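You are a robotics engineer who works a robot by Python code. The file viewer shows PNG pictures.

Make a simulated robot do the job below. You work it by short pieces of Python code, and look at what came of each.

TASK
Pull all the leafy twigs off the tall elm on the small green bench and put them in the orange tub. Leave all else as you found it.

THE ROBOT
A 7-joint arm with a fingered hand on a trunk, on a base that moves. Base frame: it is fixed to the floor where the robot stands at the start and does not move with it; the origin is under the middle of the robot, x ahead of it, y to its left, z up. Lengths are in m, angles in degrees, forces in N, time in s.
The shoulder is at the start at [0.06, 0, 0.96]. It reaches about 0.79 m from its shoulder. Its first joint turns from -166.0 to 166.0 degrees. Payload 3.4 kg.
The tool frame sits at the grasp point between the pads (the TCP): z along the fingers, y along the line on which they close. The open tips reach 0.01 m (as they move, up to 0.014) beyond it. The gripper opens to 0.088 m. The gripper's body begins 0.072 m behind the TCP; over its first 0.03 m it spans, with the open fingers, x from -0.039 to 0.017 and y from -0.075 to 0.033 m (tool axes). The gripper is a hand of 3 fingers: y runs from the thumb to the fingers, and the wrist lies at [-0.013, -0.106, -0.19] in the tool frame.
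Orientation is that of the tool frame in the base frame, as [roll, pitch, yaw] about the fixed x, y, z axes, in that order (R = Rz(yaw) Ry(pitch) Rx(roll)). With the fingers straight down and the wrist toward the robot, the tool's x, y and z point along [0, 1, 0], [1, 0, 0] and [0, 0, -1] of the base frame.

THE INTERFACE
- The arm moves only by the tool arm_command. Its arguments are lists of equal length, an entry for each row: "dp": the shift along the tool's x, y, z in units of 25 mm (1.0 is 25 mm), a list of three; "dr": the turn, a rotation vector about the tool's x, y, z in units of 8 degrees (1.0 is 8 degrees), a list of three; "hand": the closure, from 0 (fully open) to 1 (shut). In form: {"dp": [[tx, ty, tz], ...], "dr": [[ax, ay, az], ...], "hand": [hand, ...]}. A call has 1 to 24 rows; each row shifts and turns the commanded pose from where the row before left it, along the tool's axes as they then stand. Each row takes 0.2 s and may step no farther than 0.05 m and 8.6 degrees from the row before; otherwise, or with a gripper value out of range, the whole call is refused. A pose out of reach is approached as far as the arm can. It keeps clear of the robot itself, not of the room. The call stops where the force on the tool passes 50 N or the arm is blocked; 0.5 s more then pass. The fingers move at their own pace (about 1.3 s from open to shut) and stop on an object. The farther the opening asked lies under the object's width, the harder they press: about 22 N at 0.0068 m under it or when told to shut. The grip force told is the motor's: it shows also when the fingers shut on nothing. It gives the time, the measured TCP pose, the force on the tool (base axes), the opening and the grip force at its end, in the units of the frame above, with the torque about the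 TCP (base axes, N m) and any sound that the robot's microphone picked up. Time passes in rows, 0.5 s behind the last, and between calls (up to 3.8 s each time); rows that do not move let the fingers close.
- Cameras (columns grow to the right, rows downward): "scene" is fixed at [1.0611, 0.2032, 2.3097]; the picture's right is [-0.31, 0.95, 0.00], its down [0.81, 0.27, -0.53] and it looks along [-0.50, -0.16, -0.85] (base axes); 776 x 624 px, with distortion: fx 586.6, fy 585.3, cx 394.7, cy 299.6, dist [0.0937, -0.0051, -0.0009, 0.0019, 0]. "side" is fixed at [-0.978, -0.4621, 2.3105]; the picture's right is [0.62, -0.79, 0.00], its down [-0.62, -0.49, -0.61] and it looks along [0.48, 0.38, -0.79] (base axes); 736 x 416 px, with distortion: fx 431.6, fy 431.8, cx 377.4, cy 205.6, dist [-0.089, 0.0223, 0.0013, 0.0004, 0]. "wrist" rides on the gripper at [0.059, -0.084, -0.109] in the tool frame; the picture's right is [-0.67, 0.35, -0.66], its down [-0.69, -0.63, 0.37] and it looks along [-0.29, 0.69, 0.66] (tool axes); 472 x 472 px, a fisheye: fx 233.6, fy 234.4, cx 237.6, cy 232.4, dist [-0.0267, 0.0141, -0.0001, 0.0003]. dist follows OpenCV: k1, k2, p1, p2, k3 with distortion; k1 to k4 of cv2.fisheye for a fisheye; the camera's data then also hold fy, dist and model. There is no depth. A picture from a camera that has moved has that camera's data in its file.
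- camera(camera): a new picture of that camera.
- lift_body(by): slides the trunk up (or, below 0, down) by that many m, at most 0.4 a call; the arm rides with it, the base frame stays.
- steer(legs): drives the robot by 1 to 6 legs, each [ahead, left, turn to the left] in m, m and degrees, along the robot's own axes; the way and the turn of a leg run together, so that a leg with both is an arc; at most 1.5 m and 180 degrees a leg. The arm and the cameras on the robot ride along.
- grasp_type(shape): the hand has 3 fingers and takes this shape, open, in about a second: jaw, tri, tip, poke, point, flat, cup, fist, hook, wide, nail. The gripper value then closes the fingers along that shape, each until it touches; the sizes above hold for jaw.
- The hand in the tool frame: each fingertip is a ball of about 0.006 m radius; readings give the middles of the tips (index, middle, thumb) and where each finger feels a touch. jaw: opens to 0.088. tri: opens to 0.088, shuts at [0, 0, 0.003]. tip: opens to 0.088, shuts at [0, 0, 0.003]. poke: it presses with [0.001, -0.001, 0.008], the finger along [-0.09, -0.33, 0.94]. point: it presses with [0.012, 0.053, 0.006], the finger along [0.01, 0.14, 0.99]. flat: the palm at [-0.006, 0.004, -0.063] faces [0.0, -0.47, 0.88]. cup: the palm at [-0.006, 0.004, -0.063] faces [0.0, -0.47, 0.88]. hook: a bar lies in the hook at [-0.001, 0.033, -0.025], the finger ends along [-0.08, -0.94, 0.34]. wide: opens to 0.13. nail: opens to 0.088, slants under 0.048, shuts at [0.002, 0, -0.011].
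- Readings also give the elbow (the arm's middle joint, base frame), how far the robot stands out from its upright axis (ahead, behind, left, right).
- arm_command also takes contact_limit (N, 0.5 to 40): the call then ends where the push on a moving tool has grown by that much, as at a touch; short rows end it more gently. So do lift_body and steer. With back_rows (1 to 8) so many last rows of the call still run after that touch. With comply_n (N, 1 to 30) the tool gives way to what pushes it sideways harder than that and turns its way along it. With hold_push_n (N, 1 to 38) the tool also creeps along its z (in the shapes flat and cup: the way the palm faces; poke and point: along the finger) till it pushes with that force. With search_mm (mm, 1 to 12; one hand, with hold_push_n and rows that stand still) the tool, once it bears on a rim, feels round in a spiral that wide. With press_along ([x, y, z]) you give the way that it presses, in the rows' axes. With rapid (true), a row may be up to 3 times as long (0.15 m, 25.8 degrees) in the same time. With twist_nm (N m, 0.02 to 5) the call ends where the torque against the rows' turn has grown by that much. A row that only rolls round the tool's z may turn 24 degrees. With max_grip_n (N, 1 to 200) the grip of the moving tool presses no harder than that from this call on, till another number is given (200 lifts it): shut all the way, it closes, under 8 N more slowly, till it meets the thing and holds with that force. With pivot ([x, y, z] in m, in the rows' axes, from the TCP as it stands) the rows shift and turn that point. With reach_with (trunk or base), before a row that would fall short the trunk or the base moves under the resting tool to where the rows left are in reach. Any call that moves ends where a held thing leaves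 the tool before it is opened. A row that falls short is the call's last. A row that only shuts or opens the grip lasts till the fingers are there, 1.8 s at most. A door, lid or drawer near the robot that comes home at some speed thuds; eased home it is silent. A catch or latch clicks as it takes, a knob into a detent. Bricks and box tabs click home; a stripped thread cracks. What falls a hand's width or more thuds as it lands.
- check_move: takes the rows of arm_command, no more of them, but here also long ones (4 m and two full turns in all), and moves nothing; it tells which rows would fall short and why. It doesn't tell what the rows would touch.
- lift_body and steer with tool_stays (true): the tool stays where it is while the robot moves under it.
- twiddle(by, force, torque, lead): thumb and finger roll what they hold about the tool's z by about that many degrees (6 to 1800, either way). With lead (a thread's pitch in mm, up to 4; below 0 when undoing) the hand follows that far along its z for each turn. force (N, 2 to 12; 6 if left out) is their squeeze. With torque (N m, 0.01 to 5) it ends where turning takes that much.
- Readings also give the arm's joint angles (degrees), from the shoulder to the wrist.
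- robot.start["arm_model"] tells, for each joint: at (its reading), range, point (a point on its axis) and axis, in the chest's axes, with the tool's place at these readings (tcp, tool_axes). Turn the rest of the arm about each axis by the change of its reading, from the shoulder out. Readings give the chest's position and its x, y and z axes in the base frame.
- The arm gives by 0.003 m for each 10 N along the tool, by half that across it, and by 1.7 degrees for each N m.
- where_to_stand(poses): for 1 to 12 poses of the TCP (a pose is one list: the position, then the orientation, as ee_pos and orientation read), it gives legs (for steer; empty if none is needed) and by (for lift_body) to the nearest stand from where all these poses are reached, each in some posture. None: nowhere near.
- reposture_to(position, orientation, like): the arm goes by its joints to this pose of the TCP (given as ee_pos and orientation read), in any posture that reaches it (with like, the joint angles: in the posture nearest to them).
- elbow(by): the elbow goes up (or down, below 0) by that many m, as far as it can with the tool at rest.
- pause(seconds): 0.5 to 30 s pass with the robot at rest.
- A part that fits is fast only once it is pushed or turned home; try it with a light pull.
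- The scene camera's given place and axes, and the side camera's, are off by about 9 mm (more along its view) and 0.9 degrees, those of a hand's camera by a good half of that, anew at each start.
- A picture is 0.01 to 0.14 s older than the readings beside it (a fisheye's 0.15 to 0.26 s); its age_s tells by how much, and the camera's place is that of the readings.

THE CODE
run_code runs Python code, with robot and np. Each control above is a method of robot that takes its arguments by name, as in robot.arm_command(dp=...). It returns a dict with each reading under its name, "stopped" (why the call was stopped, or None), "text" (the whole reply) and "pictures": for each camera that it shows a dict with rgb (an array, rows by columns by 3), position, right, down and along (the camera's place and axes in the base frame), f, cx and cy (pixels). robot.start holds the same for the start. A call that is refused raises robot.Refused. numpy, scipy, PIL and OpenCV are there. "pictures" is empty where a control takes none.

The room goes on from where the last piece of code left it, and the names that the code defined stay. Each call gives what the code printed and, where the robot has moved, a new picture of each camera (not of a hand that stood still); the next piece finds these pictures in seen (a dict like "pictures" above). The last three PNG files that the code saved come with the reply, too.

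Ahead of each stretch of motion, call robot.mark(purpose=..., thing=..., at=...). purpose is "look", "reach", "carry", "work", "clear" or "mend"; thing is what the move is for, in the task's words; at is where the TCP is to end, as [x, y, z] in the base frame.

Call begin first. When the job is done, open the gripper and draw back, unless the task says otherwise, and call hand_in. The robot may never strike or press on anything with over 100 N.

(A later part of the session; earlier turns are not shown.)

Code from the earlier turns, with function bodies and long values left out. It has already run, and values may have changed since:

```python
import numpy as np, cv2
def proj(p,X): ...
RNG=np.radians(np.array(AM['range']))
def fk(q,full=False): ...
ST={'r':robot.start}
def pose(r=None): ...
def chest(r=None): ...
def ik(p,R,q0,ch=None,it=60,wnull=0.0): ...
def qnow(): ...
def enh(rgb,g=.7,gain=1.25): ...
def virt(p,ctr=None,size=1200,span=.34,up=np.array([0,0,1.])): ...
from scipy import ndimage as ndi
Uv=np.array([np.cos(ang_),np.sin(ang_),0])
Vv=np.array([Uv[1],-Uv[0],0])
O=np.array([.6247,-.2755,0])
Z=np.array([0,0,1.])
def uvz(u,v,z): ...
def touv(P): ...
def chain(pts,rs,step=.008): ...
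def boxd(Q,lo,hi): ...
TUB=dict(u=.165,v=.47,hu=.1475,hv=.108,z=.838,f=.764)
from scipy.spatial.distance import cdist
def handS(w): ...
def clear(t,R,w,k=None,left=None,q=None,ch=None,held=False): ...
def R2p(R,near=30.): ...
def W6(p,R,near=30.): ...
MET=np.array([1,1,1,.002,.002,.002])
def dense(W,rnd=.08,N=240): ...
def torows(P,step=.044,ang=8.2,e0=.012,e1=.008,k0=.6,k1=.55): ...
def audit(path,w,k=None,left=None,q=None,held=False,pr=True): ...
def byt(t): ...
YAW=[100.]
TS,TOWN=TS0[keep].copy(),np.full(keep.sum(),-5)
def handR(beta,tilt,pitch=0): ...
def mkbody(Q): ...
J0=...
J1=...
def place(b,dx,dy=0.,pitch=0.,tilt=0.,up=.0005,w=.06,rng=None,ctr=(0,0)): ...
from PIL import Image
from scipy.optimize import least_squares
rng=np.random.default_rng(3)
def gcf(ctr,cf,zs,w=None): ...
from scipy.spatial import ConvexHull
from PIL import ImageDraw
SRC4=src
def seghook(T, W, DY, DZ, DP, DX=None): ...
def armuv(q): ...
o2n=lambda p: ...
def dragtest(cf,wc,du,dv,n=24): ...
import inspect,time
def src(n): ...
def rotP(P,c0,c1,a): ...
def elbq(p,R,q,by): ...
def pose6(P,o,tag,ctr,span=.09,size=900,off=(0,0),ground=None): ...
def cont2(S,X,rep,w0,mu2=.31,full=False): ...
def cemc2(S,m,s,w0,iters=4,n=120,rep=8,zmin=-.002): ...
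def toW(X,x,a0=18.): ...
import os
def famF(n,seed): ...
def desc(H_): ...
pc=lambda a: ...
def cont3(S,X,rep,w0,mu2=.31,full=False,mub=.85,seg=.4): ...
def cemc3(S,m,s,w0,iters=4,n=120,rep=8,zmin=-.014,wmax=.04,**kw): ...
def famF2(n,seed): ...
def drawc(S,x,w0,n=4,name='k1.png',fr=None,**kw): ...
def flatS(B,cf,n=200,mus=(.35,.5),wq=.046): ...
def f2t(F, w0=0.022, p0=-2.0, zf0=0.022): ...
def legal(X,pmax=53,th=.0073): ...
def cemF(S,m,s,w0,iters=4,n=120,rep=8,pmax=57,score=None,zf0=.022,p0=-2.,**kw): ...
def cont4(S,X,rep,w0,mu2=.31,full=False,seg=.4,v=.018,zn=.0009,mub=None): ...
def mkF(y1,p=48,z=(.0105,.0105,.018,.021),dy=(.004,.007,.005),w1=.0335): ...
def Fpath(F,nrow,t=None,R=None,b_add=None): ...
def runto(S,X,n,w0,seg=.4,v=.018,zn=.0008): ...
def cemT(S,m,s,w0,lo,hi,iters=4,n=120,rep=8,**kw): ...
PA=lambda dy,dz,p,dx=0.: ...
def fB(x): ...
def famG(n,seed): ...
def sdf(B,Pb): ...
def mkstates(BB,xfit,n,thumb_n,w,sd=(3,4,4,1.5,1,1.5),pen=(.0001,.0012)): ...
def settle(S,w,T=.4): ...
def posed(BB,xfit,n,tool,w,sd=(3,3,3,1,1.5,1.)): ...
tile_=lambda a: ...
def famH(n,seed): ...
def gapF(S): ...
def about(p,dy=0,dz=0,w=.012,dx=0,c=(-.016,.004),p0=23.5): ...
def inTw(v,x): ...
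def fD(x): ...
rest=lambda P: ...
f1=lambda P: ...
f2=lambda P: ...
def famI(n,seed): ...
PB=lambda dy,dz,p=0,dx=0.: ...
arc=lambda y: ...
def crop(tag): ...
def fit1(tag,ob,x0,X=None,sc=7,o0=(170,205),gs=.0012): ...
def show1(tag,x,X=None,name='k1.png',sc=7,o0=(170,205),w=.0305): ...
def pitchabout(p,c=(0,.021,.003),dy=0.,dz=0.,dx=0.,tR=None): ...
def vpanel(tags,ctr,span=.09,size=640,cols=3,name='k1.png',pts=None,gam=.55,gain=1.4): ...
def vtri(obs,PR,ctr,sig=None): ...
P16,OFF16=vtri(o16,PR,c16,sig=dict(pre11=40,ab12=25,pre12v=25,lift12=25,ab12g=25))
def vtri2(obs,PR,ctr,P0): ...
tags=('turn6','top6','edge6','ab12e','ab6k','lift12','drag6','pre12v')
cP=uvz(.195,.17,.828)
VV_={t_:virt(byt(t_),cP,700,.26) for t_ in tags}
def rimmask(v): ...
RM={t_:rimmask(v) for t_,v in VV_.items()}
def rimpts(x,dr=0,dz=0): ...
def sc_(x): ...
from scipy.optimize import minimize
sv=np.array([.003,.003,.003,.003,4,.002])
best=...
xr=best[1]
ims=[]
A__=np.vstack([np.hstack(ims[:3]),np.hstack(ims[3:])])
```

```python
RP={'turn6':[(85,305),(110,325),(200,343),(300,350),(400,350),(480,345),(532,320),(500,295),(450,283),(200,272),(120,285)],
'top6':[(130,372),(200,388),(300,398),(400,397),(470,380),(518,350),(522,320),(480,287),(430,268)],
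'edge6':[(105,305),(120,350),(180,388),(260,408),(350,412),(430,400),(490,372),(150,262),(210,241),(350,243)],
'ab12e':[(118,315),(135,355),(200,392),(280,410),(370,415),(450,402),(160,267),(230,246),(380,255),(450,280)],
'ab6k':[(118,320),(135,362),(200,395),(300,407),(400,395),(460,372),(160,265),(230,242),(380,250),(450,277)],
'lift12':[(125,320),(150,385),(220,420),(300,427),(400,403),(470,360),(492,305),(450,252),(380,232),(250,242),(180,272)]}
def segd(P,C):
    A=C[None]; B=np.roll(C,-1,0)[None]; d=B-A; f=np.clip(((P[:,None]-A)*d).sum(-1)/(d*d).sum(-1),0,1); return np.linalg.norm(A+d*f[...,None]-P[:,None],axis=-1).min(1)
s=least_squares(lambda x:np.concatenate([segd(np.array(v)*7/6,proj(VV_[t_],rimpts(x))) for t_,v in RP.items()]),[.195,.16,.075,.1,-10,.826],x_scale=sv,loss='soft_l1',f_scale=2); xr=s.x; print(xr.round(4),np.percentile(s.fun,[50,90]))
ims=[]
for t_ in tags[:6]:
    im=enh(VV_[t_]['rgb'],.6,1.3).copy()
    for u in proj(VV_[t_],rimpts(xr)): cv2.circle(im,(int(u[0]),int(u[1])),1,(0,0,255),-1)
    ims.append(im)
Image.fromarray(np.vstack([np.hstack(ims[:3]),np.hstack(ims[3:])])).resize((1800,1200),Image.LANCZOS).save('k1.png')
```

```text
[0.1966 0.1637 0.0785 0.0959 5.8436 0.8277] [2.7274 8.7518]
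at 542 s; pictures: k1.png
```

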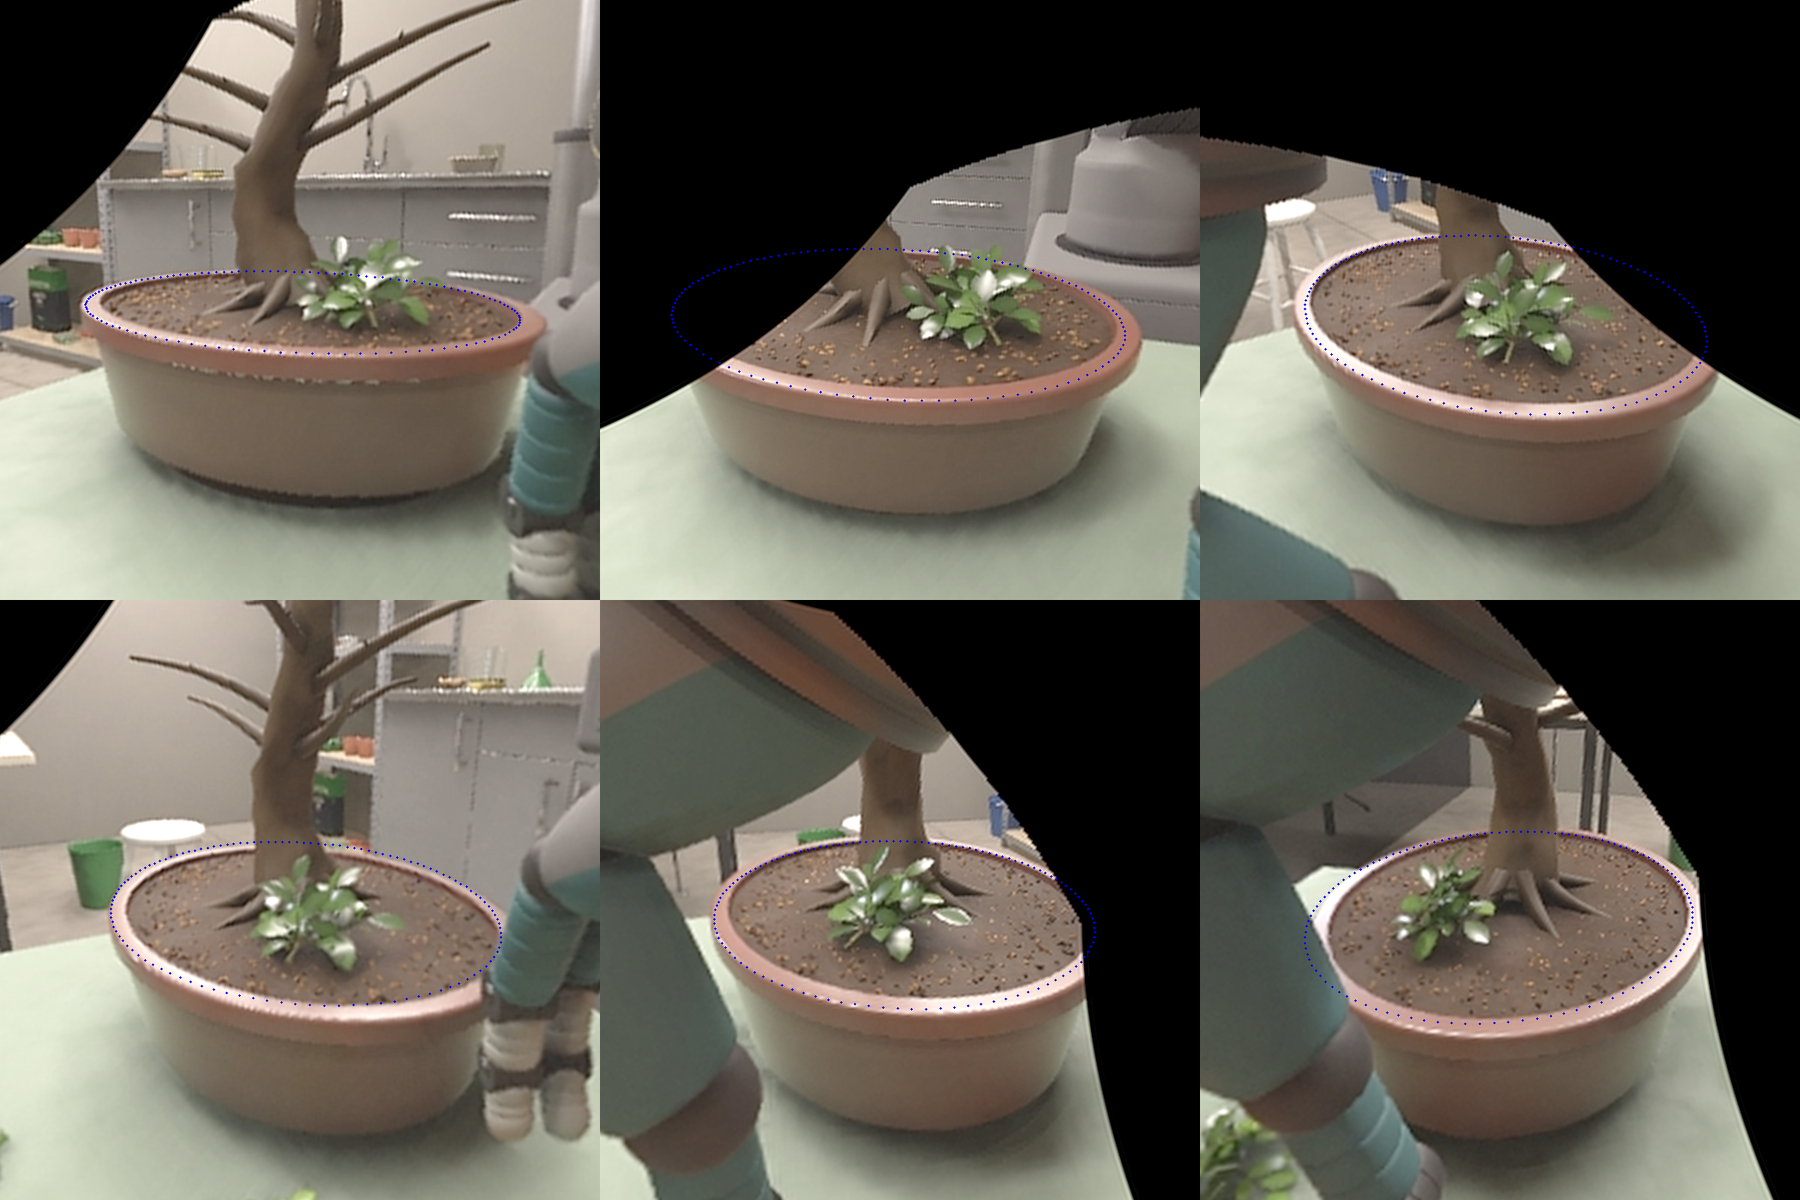

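```python
def roomd(P):
    Q=touv(P); d=np.minimum(boxd(Q,[0,0,.6],[.34,.6,.762]),boxd(Q,[-1.2,.075,.6],[0.0,.62,.803]))
    d=np.minimum(d,boxd(Q,[-.27,.085,.8],[-.05,.42,.846]))
    d=np.minimum(d,.595-Q[...,1]); d=np.minimum(d,boxd(Q,[.39,.55,1.01],[.56,.63,1.05]))
    e=(np.hypot((Q[...,0]-.197)/.084,(Q[...,1]-.164)/.103)-1)*.09; dz=Q[...,2]-.8265-.002*(e>-.014)
    d=np.minimum(d,np.hypot(np.maximum(e,0),np.maximum(dz,0))+np.minimum(np.maximum(e,dz),0))
    a=np.abs(Q[...,0]-TUB['u'])-TUB['hu']+.005;b=np.abs(Q[...,1]-TUB['v'])-TUB['hv']+.005
    s=np.abs(np.hypot(np.maximum(a,0),np.maximum(b,0))+np.minimum(np.maximum(a,b),0))-.006
    d=np.minimum(d,np.hypot(np.maximum(s,0),np.maximum(Q[...,2]-TUB['z'],0)))
    return d
ZP=.8265; ctr16=np.array([.185,.206]); t0=time.time(); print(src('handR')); print(np.degrees(RNG).round())
FE=[]
for b_ in range(-60,241,15):
  for p in range(-45,61,15):
    for tl_ in range(-75,76,15):
        g,Rg=gcf(ctr16+[.003,.004],dict(b=b_,dx=0,pitch=p,tilt=tl_,up=.0015,w=.055),ZP); c_=clear(g,Rg,.055,16,[])
        if c_[0]>.006 and c_[2]>0 and g[2]<.862: FE.append((b_,p,tl_,c_[0],g,Rg))
print(len(FE),time.time()-t0)
for b_ in range(-60,241,15): print(b_,[(p,tl_,round(c*1000)) for bb,p,tl_,c,_,_ in FE if bb==b_])
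```

```text
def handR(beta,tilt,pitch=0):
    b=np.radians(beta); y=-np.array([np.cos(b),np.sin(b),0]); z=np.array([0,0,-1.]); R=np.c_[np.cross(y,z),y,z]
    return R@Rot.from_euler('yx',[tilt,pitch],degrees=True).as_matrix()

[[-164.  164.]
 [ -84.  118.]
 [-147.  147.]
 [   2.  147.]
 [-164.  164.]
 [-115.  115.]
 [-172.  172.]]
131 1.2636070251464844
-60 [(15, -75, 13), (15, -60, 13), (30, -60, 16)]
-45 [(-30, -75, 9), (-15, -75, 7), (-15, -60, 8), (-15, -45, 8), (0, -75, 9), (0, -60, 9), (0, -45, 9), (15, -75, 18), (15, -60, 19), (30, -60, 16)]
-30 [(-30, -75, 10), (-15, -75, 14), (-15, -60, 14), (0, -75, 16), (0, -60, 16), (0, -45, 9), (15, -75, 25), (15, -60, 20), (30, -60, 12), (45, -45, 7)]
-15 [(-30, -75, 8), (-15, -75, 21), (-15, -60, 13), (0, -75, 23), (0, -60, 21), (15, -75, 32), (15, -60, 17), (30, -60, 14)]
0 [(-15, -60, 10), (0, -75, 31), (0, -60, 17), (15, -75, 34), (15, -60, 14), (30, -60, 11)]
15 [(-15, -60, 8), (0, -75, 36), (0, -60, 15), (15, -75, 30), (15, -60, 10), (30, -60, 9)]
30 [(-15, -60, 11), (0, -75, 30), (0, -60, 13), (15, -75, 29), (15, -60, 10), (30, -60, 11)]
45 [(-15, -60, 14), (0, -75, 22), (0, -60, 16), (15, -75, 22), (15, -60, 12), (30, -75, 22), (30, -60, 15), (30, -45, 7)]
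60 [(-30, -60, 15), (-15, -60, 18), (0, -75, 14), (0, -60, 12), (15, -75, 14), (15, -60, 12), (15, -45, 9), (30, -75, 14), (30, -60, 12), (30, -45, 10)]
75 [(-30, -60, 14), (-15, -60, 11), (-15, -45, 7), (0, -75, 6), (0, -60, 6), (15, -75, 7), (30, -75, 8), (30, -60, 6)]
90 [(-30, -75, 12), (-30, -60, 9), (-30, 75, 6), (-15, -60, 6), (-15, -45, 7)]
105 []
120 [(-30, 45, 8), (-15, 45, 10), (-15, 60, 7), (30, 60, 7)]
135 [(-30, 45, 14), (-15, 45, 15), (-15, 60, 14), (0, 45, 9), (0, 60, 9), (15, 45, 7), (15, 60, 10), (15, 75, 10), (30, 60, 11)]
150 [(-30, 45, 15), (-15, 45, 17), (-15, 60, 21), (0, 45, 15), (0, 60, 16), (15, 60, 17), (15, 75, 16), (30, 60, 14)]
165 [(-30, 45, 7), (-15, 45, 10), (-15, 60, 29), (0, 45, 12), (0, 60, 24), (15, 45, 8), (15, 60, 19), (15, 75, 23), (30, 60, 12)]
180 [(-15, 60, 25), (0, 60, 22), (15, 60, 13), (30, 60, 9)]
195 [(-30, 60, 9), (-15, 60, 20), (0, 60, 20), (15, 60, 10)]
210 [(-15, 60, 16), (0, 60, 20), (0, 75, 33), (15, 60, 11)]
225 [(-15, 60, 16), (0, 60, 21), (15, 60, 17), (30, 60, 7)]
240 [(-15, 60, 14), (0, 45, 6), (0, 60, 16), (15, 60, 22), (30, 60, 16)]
at 542 s; pictures: none, as the robot has not moved
```

```python
t0=time.time(); n16=[k for k in P16 if not k.startswith('root')]; top16=np.array([touv(P16[k])-[*ctr16,ZP] for k in n16])
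def fam16(n,seed):
    rg_=np.random.default_rng(seed); out=[]
    for i in range(n):
        T=top16+rg_.normal(size=top16.shape)*.0012; T[:,2]+=rg_.uniform(-.002,.0005); T[:,2]=np.maximum(T[:,2],0); T[T[:,2]<.0025,2]=0; f=rg_.uniform(.7,1.); T[:,2]=np.where(T[:,2]>.016,.016+(T[:,2]-.016)*f,T[:,2])
        ex=np.array([[rg_.uniform(-.008,.002),rg_.uniform(-.012,.008),rg_.uniform(0,.005)],[.016,.021,rg_.uniform(.008,.012)]])
        c=T.mean(0); d_=T-c; d_/=np.linalg.norm(d_,axis=1)[:,None]; e=np.cross(d_,rg_.normal(size=T.shape)); e/=np.linalg.norm(e,axis=1)[:,None]; bl=rg_.uniform(.002,.004); X=np.vstack([T,T-d_*.003+e*bl,T-d_*.003-e*bl,ex]); X[:,2]=np.maximum(X[:,2],0)
        out.append(mkbody(X*[1,-1,1]))
    return out
B16=fam16(16,3); print(np.mean([b['cm'] for b in B16],0)*1000)
SRC5=SRC4.replace('def simulate4','def simulate5').replace("Ft[:,2]-=.04","tch|=fn.sum(1)>.002; pen0=np.maximum(pen0,pen.max(1)*(it<3)); Ft[:,2]-=.04*tch").replace("    for it in range(nst):","    tch=np.zeros(n,bool); pen0=np.zeros(n)\n    for it in range(nst):").replace("zmin=zmin)","zmin=zmin,pen0=pen0)"); exec(SRC5)
def run16(B,confs,rep,mus=(.36,.52),mu2=.3,full=False,vc=.06,wend=.004):
    G=[];Rr=[];bi=[];W0=[];DZ=[];DY=[]
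    for cf in confs:
        c_={k:v for k,v in cf.items() if k in('b','dx','dy','pitch','tilt','up','w')}
        for j in rng.permutation(max(len(B),rep))[:rep]%len(B):
            g_,R_=place(rng=rng,**{**c_,'up':max(.0003,c_['up']+rng.normal()*.001)}); G.append(g_);Rr.append(R_);bi.append(j); W0.append(cf['w']); DZ.append(cf.get('dz',0.)); DY.append(cf.get('sy',0.))
    n=len(bi); bi=np.array(bi); W0,DZ,DY=map(np.array,(W0,DZ,DY)); mu=rng.uniform(*mus,n); z=np.zeros(n); T=np.array([0,.45,.9,1.,1.35])
    o=simulate5(B,bi,np.array(G),np.array(Rr),W0,mu,hook=seghook(T,np.c_[W0,z+.03,z+wend,z,z],np.c_[z,z,DY,DY,DY],np.c_[z,z,DZ,DZ,DZ+.025],np.zeros((n,5))),tc=1.35,tl=.001,v=.05,trace=True,mub=.85)
    z=np.zeros((n,2)); o2=simulate4(B,bi,o['g'],o['R'],z[:,0],np.full(n,mu2),hook=seghook(np.array([0,.3]),z,z,z,z),tc=.3,tl=.001,v=.05,init=(o['x'],o['M'],o['s']),trace=True)
    ok=(o2['zmin']>.003)&(o2['fn'].sum(1)>.3)&(o['pen0']<=0); ok1=(o['zmin']>.003)&(o['fn'].sum(1)>.3)&(o['pen0']<=0); o['bi']=bi
    return (ok,ok1,o,o2) if full else (ok*.7+ok1*.3).reshape(len(confs),rep).mean(1)
ORI=[(b_,p,tl_) for b_,p,tl_,c,_,_ in FE if c>.011 and abs(tl_)<=60]; print(len(ORI))
cfs=[dict(b=b_,pitch=p,tilt=tl_,dx=dx,dy=0.,up=.001,w=.066) for b_,p,tl_ in ORI for dx in (-.008,0,.008)]
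Y=run16(B16,cfs,10).reshape(-1,3)
for o_,y in zip(ORI,Y):
    if y.max()>.25: print(o_,y.round(2))
print(time.time()-t0)
```

```text
[-2.4402  1.9997 12.3474]
58
(-30, -15, -60) [0.5  0.93 0.8 ]
(-30, 0, -60) [0.2  0.52 0.55]
(-15, -15, -60) [0.7 0.7 0.7]
(-15, 0, -60) [0.12 0.18 0.55]
(0, 0, -60) [0.06 0.42 0.09]
(45, -15, -60) [0.   0.33 0.  ]
(150, 0, 45) [0.   0.06 0.62]
(150, 0, 60) [0.   0.   0.32]
(150, 15, 60) [0.   0.06 0.43]
(225, 0, 60) [0.   0.26 0.03]
49.20337200164795
at 542 s; pictures: none, as the robot has not moved
```

```python
t0=time.time()
def clr16(cf):
    g,Rg=gcf(ctr16,cf,ZP); H,nf=handS(cf['w']); P=H[:,:3]@Rg.T+g; d=roomd(P)-H[:,3]; return clear(g,Rg,cf['w'],16,[])[0],d[nf:].min(),d[:nf].min()
def cem16(mean,sd,iters=5,n=70,rep=12,mu2=.26):
    keys=list(mean); m=np.array([mean[k] for k in keys],float); s=np.array([sd[k] for k in keys],float); mk=lambda x:{**dict(zip(keys,map(float,x))),'w':.068}
    for it in range(iters):
        X=[]
        while len(X)<n:
            x=m+rng.normal(size=len(keys))*s; x[keys.index('up')]=max(x[keys.index('up')],.002); x[keys.index('dz')]=max(x[keys.index('dz')],0); c_=clr16(mk(x))
            if c_[0]>.011 and c_[1]>.012: X.append(x)
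        X=np.array(X); y=run16(B16,[mk(x) for x in X],rep,mu2=mu2); el=np.argsort(-y-rng.random(n)*1e-3)[:n//5]; m=X[el].mean(0); s=.4*s+.6*X[el].std(0)
        print(it,'mean %.2f elite %.2f'%(y.mean(),y[el].mean()),{k:(round(a*1000,1),round(b*1000,1)) if k in('dx','dy','up','dz','sy') else (round(a,1),round(b,1)) for k,a,b in zip(keys,m.tolist(),s.tolist())})
    return mk(m)
cf16=cem16(dict(b=-27,pitch=-14,tilt=-58,dx=.001,dy=0.,up=.002,dz=.002,sy=0.),dict(b=10,pitch=7,tilt=8,dx=.005,dy=.004,up=.002,dz=.005,sy=.004),6)
print(cf16,clr16(cf16),run16(B16,[cf16],96,mu2=.26),run16(B16,[cf16],96,mu2=.32),time.time()-t0)
g16,R16=gcf(ctr16,cf16,ZP); print(touv(g16),R2p(R16,30),(touv(R16.T+O)).round(2))
for q0 in (qnow(),np.radians([-50,40,-50,110,-40,60,60]),np.radians([-40,30,-40,110,60,-60,-60]),np.radians([-20,30,0,110,-70,80,100])):
    q,e=ik(g16,R16,q0); print(np.degrees(q).round(),round(e,4),np.round(clear(g16,R16,.068,16,[],q),3),armuv(q)[[3,5]].tolist())
```

```text
0 mean 0.47 elite 0.89 {'b': (-26.7, 7.6), 'pitch': (-10.7, 4.4), 'tilt': (-61.8, 6.1), 'dx': (2.6, 3.6), 'dy': (2.4, 3.6), 'up': (2.5, 1.2), 'dz': (3.2, 4.1), 'sy': (-0.0, 2.9)}
1 mean 0.68 elite 0.93 {'b': (-26.9, 5.6), 'pitch': (-11.0, 2.7), 'tilt': (-61.2, 5.9), 'dx': (3.3, 2.4), 'dy': (3.3, 2.7), 'up': (2.6, 0.9), 'dz': (4.2, 4.0), 'sy': (0.6, 3.1)}
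2 mean 0.81 elite 0.99 {'b': (-27.8, 4.6), 'pitch': (-12.1, 1.9), 'tilt': (-63.0, 5.2), 'dx': (3.5, 1.9), 'dy': (4.3, 2.1), 'up': (2.4, 0.6), 'dz': (2.7, 3.5), 'sy': (0.1, 2.2)}
3 mean 0.87 elite 1.00 {'b': (-27.2, 4.1), 'pitch': (-12.3, 1.6), 'tilt': (-62.8, 4.3), 'dx': (3.4, 1.5), 'dy': (4.4, 1.6), 'up': (2.4, 0.5), 'dz': (2.8, 2.8), 'sy': (-0.5, 1.7)}
4 mean 0.89 elite 1.00 {'b': (-26.6, 3.2), 'pitch': (-12.9, 1.2), 'tilt': (-63.8, 4.6), 'dx': (3.0, 1.4), 'dy': (4.9, 1.7), 'up': (2.4, 0.4), 'dz': (3.4, 2.7), 'sy': (-1.3, 1.9)}
5 mean 0.90 elite 1.00 {'b': (-26.7, 2.4), 'pitch': (-12.6, 1.1), 'tilt': (-65.6, 4.9), 'dx': (2.8, 1.3), 'dy': (4.2, 1.4), 'up': (2.3, 0.3), 'dz': (4.3, 2.4), 'sy': (-2.4, 2.1)}
{'b': -26.711388080815308, 'pitch': -12.578278027463767, 'tilt': -65.56341385785664, 'dx': 0.002790932511608594, 'dy': 0.004187360433652737, 'up': 0.0022713944842526765, 'dz': 0.004313615173009158, 'sy': -0.002396285776663612, 'w': 0.068} (np.float64(0.013888515130041138), np.float64(0.032340627705722214), np.float64(0.0030321385084406457)) [0.9792] [0.9792] 117.03386855125427
[0.1825 0.2104 0.8449] [ 76.6784 -16.167   77.2911] [[ 0.01  0.46 -0.89]
 [-0.87  0.44  0.22]
 [-0.49 -0.77 -0.4 ]]
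[ -13.    0.  -13.  147. -154.   58.  105.] 0.1009 [0.014 0.1   0.003] [[0.513, 0.308, 1.192], [0.316, 0.308, 0.95]]
[ -91.   14.  -89.  147. -155.   53.  119.] 0.1036 [0.014 0.1   0.003] [[0.515, 0.372, 1.184], [0.317, 0.319, 0.949]]
[-46.   0. -46. 147.  26. -58. -74.] 0.101 [0.014 0.1   0.003] [[0.513, 0.309, 1.192], [0.316, 0.308, 0.949]]
[ -11.    0.  -11.  147. -154.   58.  105.] 0.1009 [0.014 0.1   0.003] [[0.513, 0.308, 1.192], [0.316, 0.308, 0.95]]
at 542 s; pictures: none, as the robot has not moved
```

```python
cp,cR=chest(); print(touv(cp),ST['r']['trunk travel left (down, up)'],ST['r']['stands out'])
def bestik(g,R,ch,w=.068,n=14,seed=0):
    rg_=np.random.default_rng(seed); out=[]
    for i in range(n):
        q0=qnow() if i==0 else RNG[:,0]+rg_.random(7)*(RNG[:,1]-RNG[:,0]); q,e=ik(g,R,q0,ch)
        if e<1e-3:
            mg=np.degrees(np.minimum(q-RNG[:,0],RNG[:,1]-q)).min(); H,nf=handS(w); pts=fk(q,True)[2]@ch[1].T+ch[0]; A=np.array(chain([pts[1],pts[3],pts[4],pts[5]],[.06,.055,.042,.042])); dr=(roomd(A[:,:3])-A[:,3]).min(); dw=(cdist(A[:,:3],TS[:,:3])-A[:,3:]-TS[:,3]).min()
            out.append((i,np.degrees(q).round().astype(int).tolist(),round(mg),round(dr,3),round(dw,3),touv(pts[3]).round(2).tolist()))
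    return out
for du,dz in ((0,.10),(0,.15),(0,.18),(.1,.1),(.15,0),(.22,0)):
    print(du,dz); [print('   ',o) for o in bestik(g16,R16,(cp+Uv*du+Z*dz,cR),n=7) if o[3]>0 or o[0]==0]
```

```text
[0.6093 0.3075 0.9318] [-0.404, 0.186] [0.555, 0.259, 0.276, 0.269]
0 0.1
0 0.15
    (0, [-27, 55, -20, 143, -149, 84, 138], 4, np.float64(0.083), np.float64(0.122), [0.34, 0.4, 1.21])
    (4, [10, 51, 7, 143, -164, 94, 114], 0, np.float64(0.083), np.float64(0.095), [0.33, 0.27, 1.22])
    (5, [10, 51, 7, 143, -164, 94, 114], 0, np.float64(0.083), np.float64(0.095), [0.33, 0.27, 1.22])
0 0.18
    (0, [-29, 64, -19, 138, -146, 85, 141], 9, np.float64(0.083), np.float64(0.123), [0.33, 0.42, 1.2])
    (4, [-4, 59, -3, 138, -158, 94, 124], 6, np.float64(0.083), np.float64(0.103), [0.31, 0.32, 1.22])
    (5, [8, 59, 5, 138, -164, 97, 116], 0, np.float64(0.083), np.float64(0.091), [0.31, 0.27, 1.22])
0.1 0.1
    (0, [-21, 42, -20, 130, -155, 65, 124], 9, np.float64(0.083), np.float64(0.128), [0.46, 0.37, 1.2])
    (4, [27, 44, 25, 130, -164, 75, 96], 0, np.float64(0.083), np.float64(0.117), [0.46, 0.23, 1.2])
    (5, [27, 44, 25, 130, -164, 75, 96], 0, np.float64(0.083), np.float64(0.117), [0.46, 0.23, 1.2])
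0.15 0
    (0, [-16, 25, -18, 124, -153, 47, 108], 11, np.float64(0.083), np.float64(0.128), [0.56, 0.34, 1.15])
    (4, [67, 69, 77, 124, -164, 71, 44], 0, np.float64(0.083), np.float64(0.126), [0.57, 0.09, 1.02])
    (5, [55, 44, 61, 124, -157, 63, 68], 7, np.float64(0.083), np.float64(0.127), [0.56, 0.16, 1.11])
0.22 0
    (0, [-15, 36, -18, 106, -150, 39, 106], 14, np.float64(0.083), np.float64(0.128), [0.59, 0.34, 1.12])
    (4, [56, 75, 77, 106, -164, 65, 38], 0, np.float64(0.083), np.float64(0.128), [0.6, 0.11, 0.99])
    (5, [45, 52, 55, 106, -155, 57, 62], 9, np.float64(0.083), np.float64(0.128), [0.6, 0.17, 1.08])
at 542 s; pictures: none, as the robot has not moved
```

```python
def draw16(cf,n=4,name='k1.png'):
    ok,ok1,o,o2=run16(B16,[cf],n,full=True,mu2=.26); out=o['out']; fr=[0,3,5,6,7,8,10,13]; Sz=235; im=Image.new('RGB',(Sz*len(fr),Sz*2*n),'white'); d=ImageDraw.Draw(im); R0=handR(-cf['b'],0,0); dn,tl,wv=desc(o)
    for i in range(n):
        V=B16[o['bi'][i]]['V']; V=V[np.abs(V).sum(1)>0]; H=ConvexHull(V)
        for c,k in enumerate(fr):
            t_,x_,s_,fn,M_,g,R,Pt=out[k]; W_=V@M_[i].T+x_[i]; J=(J0+(J1-J0)*s_[i,[0,0,1]][:,None,None]).reshape(9,3)@R[i].T+g[i]
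            for row,f in enumerate((lambda P:np.c_[P@R0[:,1]*2200+Sz*.5,Sz-15-P[:,2]*2200],lambda P:np.c_[P@R0[:,1]*2200+Sz*.5,P@R0[:,0]*2200+Sz*.4])):
                o_=np.array([c*Sz,(2*i+row)*Sz]); p=f(W_)+o_
                for tr in H.simplices: d.polygon([tuple(p[a]) for a in tr],outline=(0,150,0))
                q=f(J)+o_
                for a in (0,3,6):
                    col=(200,0,0) if a==6 else (0,0,200); d.line([tuple(q[a]),tuple(q[a+1]),tuple(q[a+2])],fill=col,width=2); d.ellipse([q[a,0]-13,q[a,1]-13,q[a,0]+13,q[a,1]+13],outline=col)
                if row==0: d.line([tuple(o_+[0,Sz-15]),tuple(o_+[Sz,Sz-15])],fill=0); d.text(tuple(o_+4),'t%.1f w%.0f ok%d%d F%.1f'%(t_,s_[i].sum()*44,ok1[i],ok[i],fn[i,4:].sum()),fill=0)
    im.save(name)
cfP=dict(b=-28,pitch=-12.,tilt=-62.,dx=.004,dy=.004,up=.0025,dz=.003,sy=0.,w=.068); draw16(cfP)
print(run16(B16,[cfP,dict(cfP,up=.005),dict(cfP,up=.008),dict(cfP,dx=.009),dict(cfP,dx=-.001),dict(cfP,dz=0),dict(cfP,w=.06,dy=0.)],64,mu2=.26).round(2),clr16(cfP))
ok,ok1,o,o2=run16(B16,[cfP],64,full=True); dn,tl,wv=desc(o); print('w',pc(wv*1e3),'thumb',pc(dn[:,4]),'idx',pc(dn[:,0]),'mid',pc(dn[:,2]),'tilt',pc(tl),(o['fn'][:,[0,2,4]]>.05).mean(0))
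g16,R16=gcf(ctr16,cfP,ZP); print(touv(g16),R2p(R16,30)); print(bestik(g16,R16,(cp+Z*.18,cR),n=1)); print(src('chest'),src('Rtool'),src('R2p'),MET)
```

```text
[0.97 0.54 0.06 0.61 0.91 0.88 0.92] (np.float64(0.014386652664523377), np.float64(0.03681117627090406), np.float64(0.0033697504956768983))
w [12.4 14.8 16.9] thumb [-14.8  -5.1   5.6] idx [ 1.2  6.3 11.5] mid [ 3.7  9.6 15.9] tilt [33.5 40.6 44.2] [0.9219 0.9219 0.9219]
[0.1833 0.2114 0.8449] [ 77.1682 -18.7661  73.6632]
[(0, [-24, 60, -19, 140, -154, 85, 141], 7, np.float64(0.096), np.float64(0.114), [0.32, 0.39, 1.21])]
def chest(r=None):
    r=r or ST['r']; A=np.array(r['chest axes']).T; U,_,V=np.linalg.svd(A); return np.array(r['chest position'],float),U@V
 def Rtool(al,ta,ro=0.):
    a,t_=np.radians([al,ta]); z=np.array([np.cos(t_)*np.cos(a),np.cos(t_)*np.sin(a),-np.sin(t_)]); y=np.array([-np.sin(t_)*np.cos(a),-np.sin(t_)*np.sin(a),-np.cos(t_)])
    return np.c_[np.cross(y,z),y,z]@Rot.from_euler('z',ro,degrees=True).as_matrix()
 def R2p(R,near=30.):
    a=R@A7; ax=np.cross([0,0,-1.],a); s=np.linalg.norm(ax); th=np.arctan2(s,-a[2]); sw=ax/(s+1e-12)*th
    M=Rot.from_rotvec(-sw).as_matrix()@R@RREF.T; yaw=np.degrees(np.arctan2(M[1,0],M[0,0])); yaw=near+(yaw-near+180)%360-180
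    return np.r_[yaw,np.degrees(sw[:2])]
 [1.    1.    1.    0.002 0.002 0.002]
at 542 s; pictures: k1.png
```

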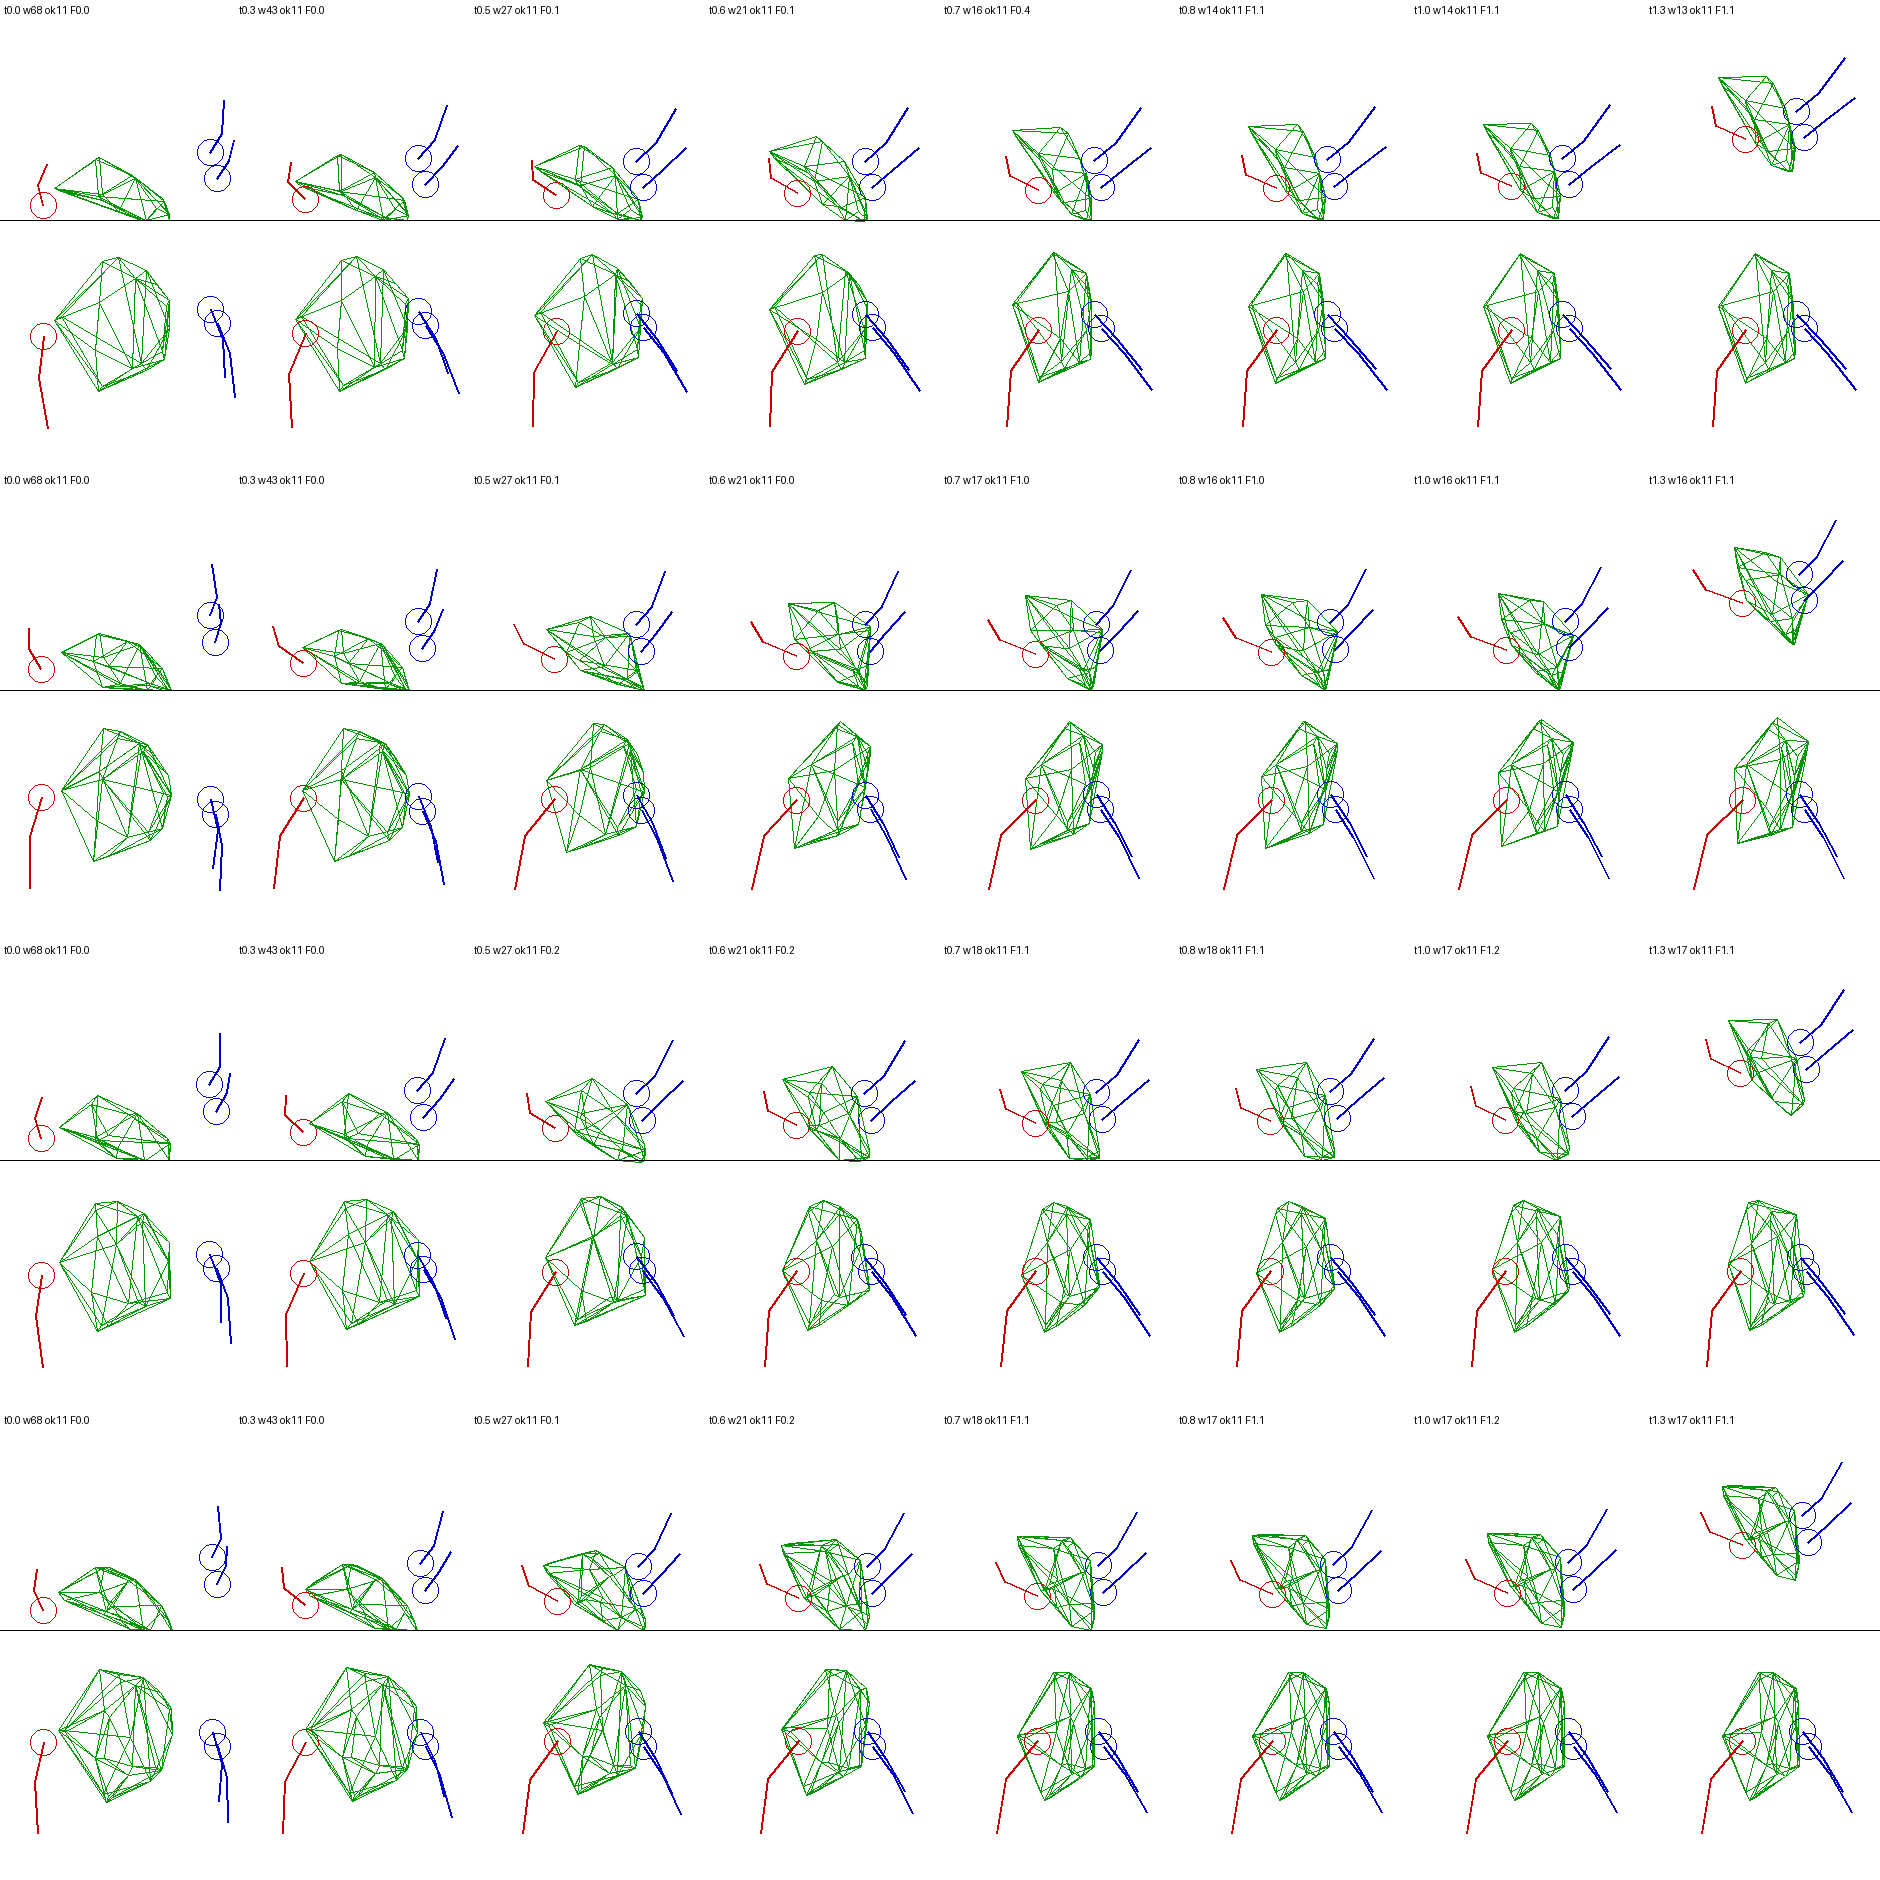

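```python
import copy
real=ST['r']; fake=dict(real); LIFT=.18; fake['ee_pos']=list(np.array(real['ee_pos'])+Z*LIFT); fake['chest position']=list(np.array(real['chest position'])+Z*LIFT); ST['r']=fake
try:
    t,R=pose(); w0=W6(t,R,YAW[0]); print(touv(t).round(3),w0[3:].round(),np.degrees(qnow()).round())
    for cf in (cfP,dict(cfP,b=-31,pitch=-11,tilt=-58),dict(cfP,b=-35,pitch=-10,tilt=-56)):
        g16,R16=gcf(ctr16,cf,ZP); wg=W6(g16,R16,60); back=-R16[:,2]; back2=(Vv*.9+Uv*.15+Z*.35); back2/=np.linalg.norm(back2)
        pre=wg+np.r_[back2*.035,0,0,0]; far_=wg+np.r_[back2*.085,0,0,0]; far_[3:]=wg[3:]*.85+w0[3:]*.15
        W=[w0,np.r_[uvz(.15,.385,.94),(w0[3:]*.5+wg[3:]*.5)],far_,pre,wg]; path=torows(dense(W,rnd=.03),step=.035,e0=.014,e1=.006)
        print(cf['b'],run16(B16,[cf],48,mu2=.26),np.round(clr16(cf),3)); o=audit(path,.068,16,left=[]); print(o[0].T.round(3)[[0,2]])
        q=qnow(); QQ=[]
        for p,R_ in path: q,e=ik(p,R_,q); QQ.append(np.degrees(q).round())
        print(np.array(QQ)[::3].astype(int).tolist())
finally: ST['r']=real
```

```text
[0.11  0.485 0.999] [-2.  0. 15.] [-18.  29.   8.  87. -20.  58.  70.]
-28 [0.8667] [0.014 0.037 0.003]
rows 15 clear wood/leaf/room [0.014 0.1   0.003] at [14  0 14] ikerr 0.0022 jump 20 margin 0 [ -29.   62.  -22.  140. -152.   83.  145.]
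[[0.1   0.1   0.1   0.1   0.1   0.1   0.1   0.088 0.072 0.053 0.039 0.03  0.021 0.017 0.014]
 [0.027 0.038 0.05  0.063 0.078 0.091 0.079 0.075 0.067 0.044 0.026 0.018 0.01  0.006 0.003]]
[[-18, 26, 7, 95, -25, 51, 68], [-25, 17, 0, 117, -52, 32, 76], [-35, 17, -11, 136, -109, 31, 116], [-33, 33, -12, 147, -141, 60, 137], [-31, 58, -19, 142, -149, 82, 142]]
-31 [0.9292] [0.013 0.041 0.003]
rows 15 clear wood/leaf/room [0.013 0.1   0.003] at [14  0 14] ikerr 0.0157 jump 24 margin 0 [ -28.   60.  -25.  142. -161.   82.  147.]
[[0.1   0.1   0.1   0.1   0.1   0.1   0.1   0.086 0.07  0.054 0.041 0.03  0.02  0.016 0.013]
 [0.028 0.04  0.053 0.067 0.083 0.091 0.08  0.075 0.066 0.043 0.026 0.018 0.01  0.006 0.003]]
[[-18, 26, 8, 95, -24, 50, 67], [-23, 17, 1, 117, -49, 30, 72], [-33, 16, -11, 137, -113, 27, 118], [-27, 30, -11, 147, -149, 58, 138], [-26, 55, -21, 144, -160, 82, 142]]
-35 [0.9208] [0.011 0.043 0.004]
rows 15 clear wood/leaf/room [0.011 0.1   0.004] at [14  0 14] ikerr 0.0273 jump 28 margin 0 [ -42.   69.  -37.  143. -164.   79.  163.]
[[0.1   0.1   0.1   0.1   0.1   0.1   0.1   0.085 0.068 0.057 0.044 0.032 0.021 0.016 0.011]
 [0.029 0.042 0.056 0.071 0.088 0.092 0.081 0.073 0.066 0.043 0.027 0.018 0.011 0.006 0.004]]
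[[-17, 25, 8, 95, -24, 50, 67], [-21, 16, 2, 118, -47, 28, 68], [-30, 15, -11, 137, -118, 23, 120], [-18, 28, -7, 147, -158, 56, 137], [-38, 61, -32, 145, -164, 79, 155]]
at 542 s; pictures: none, as the robot has not moved
```

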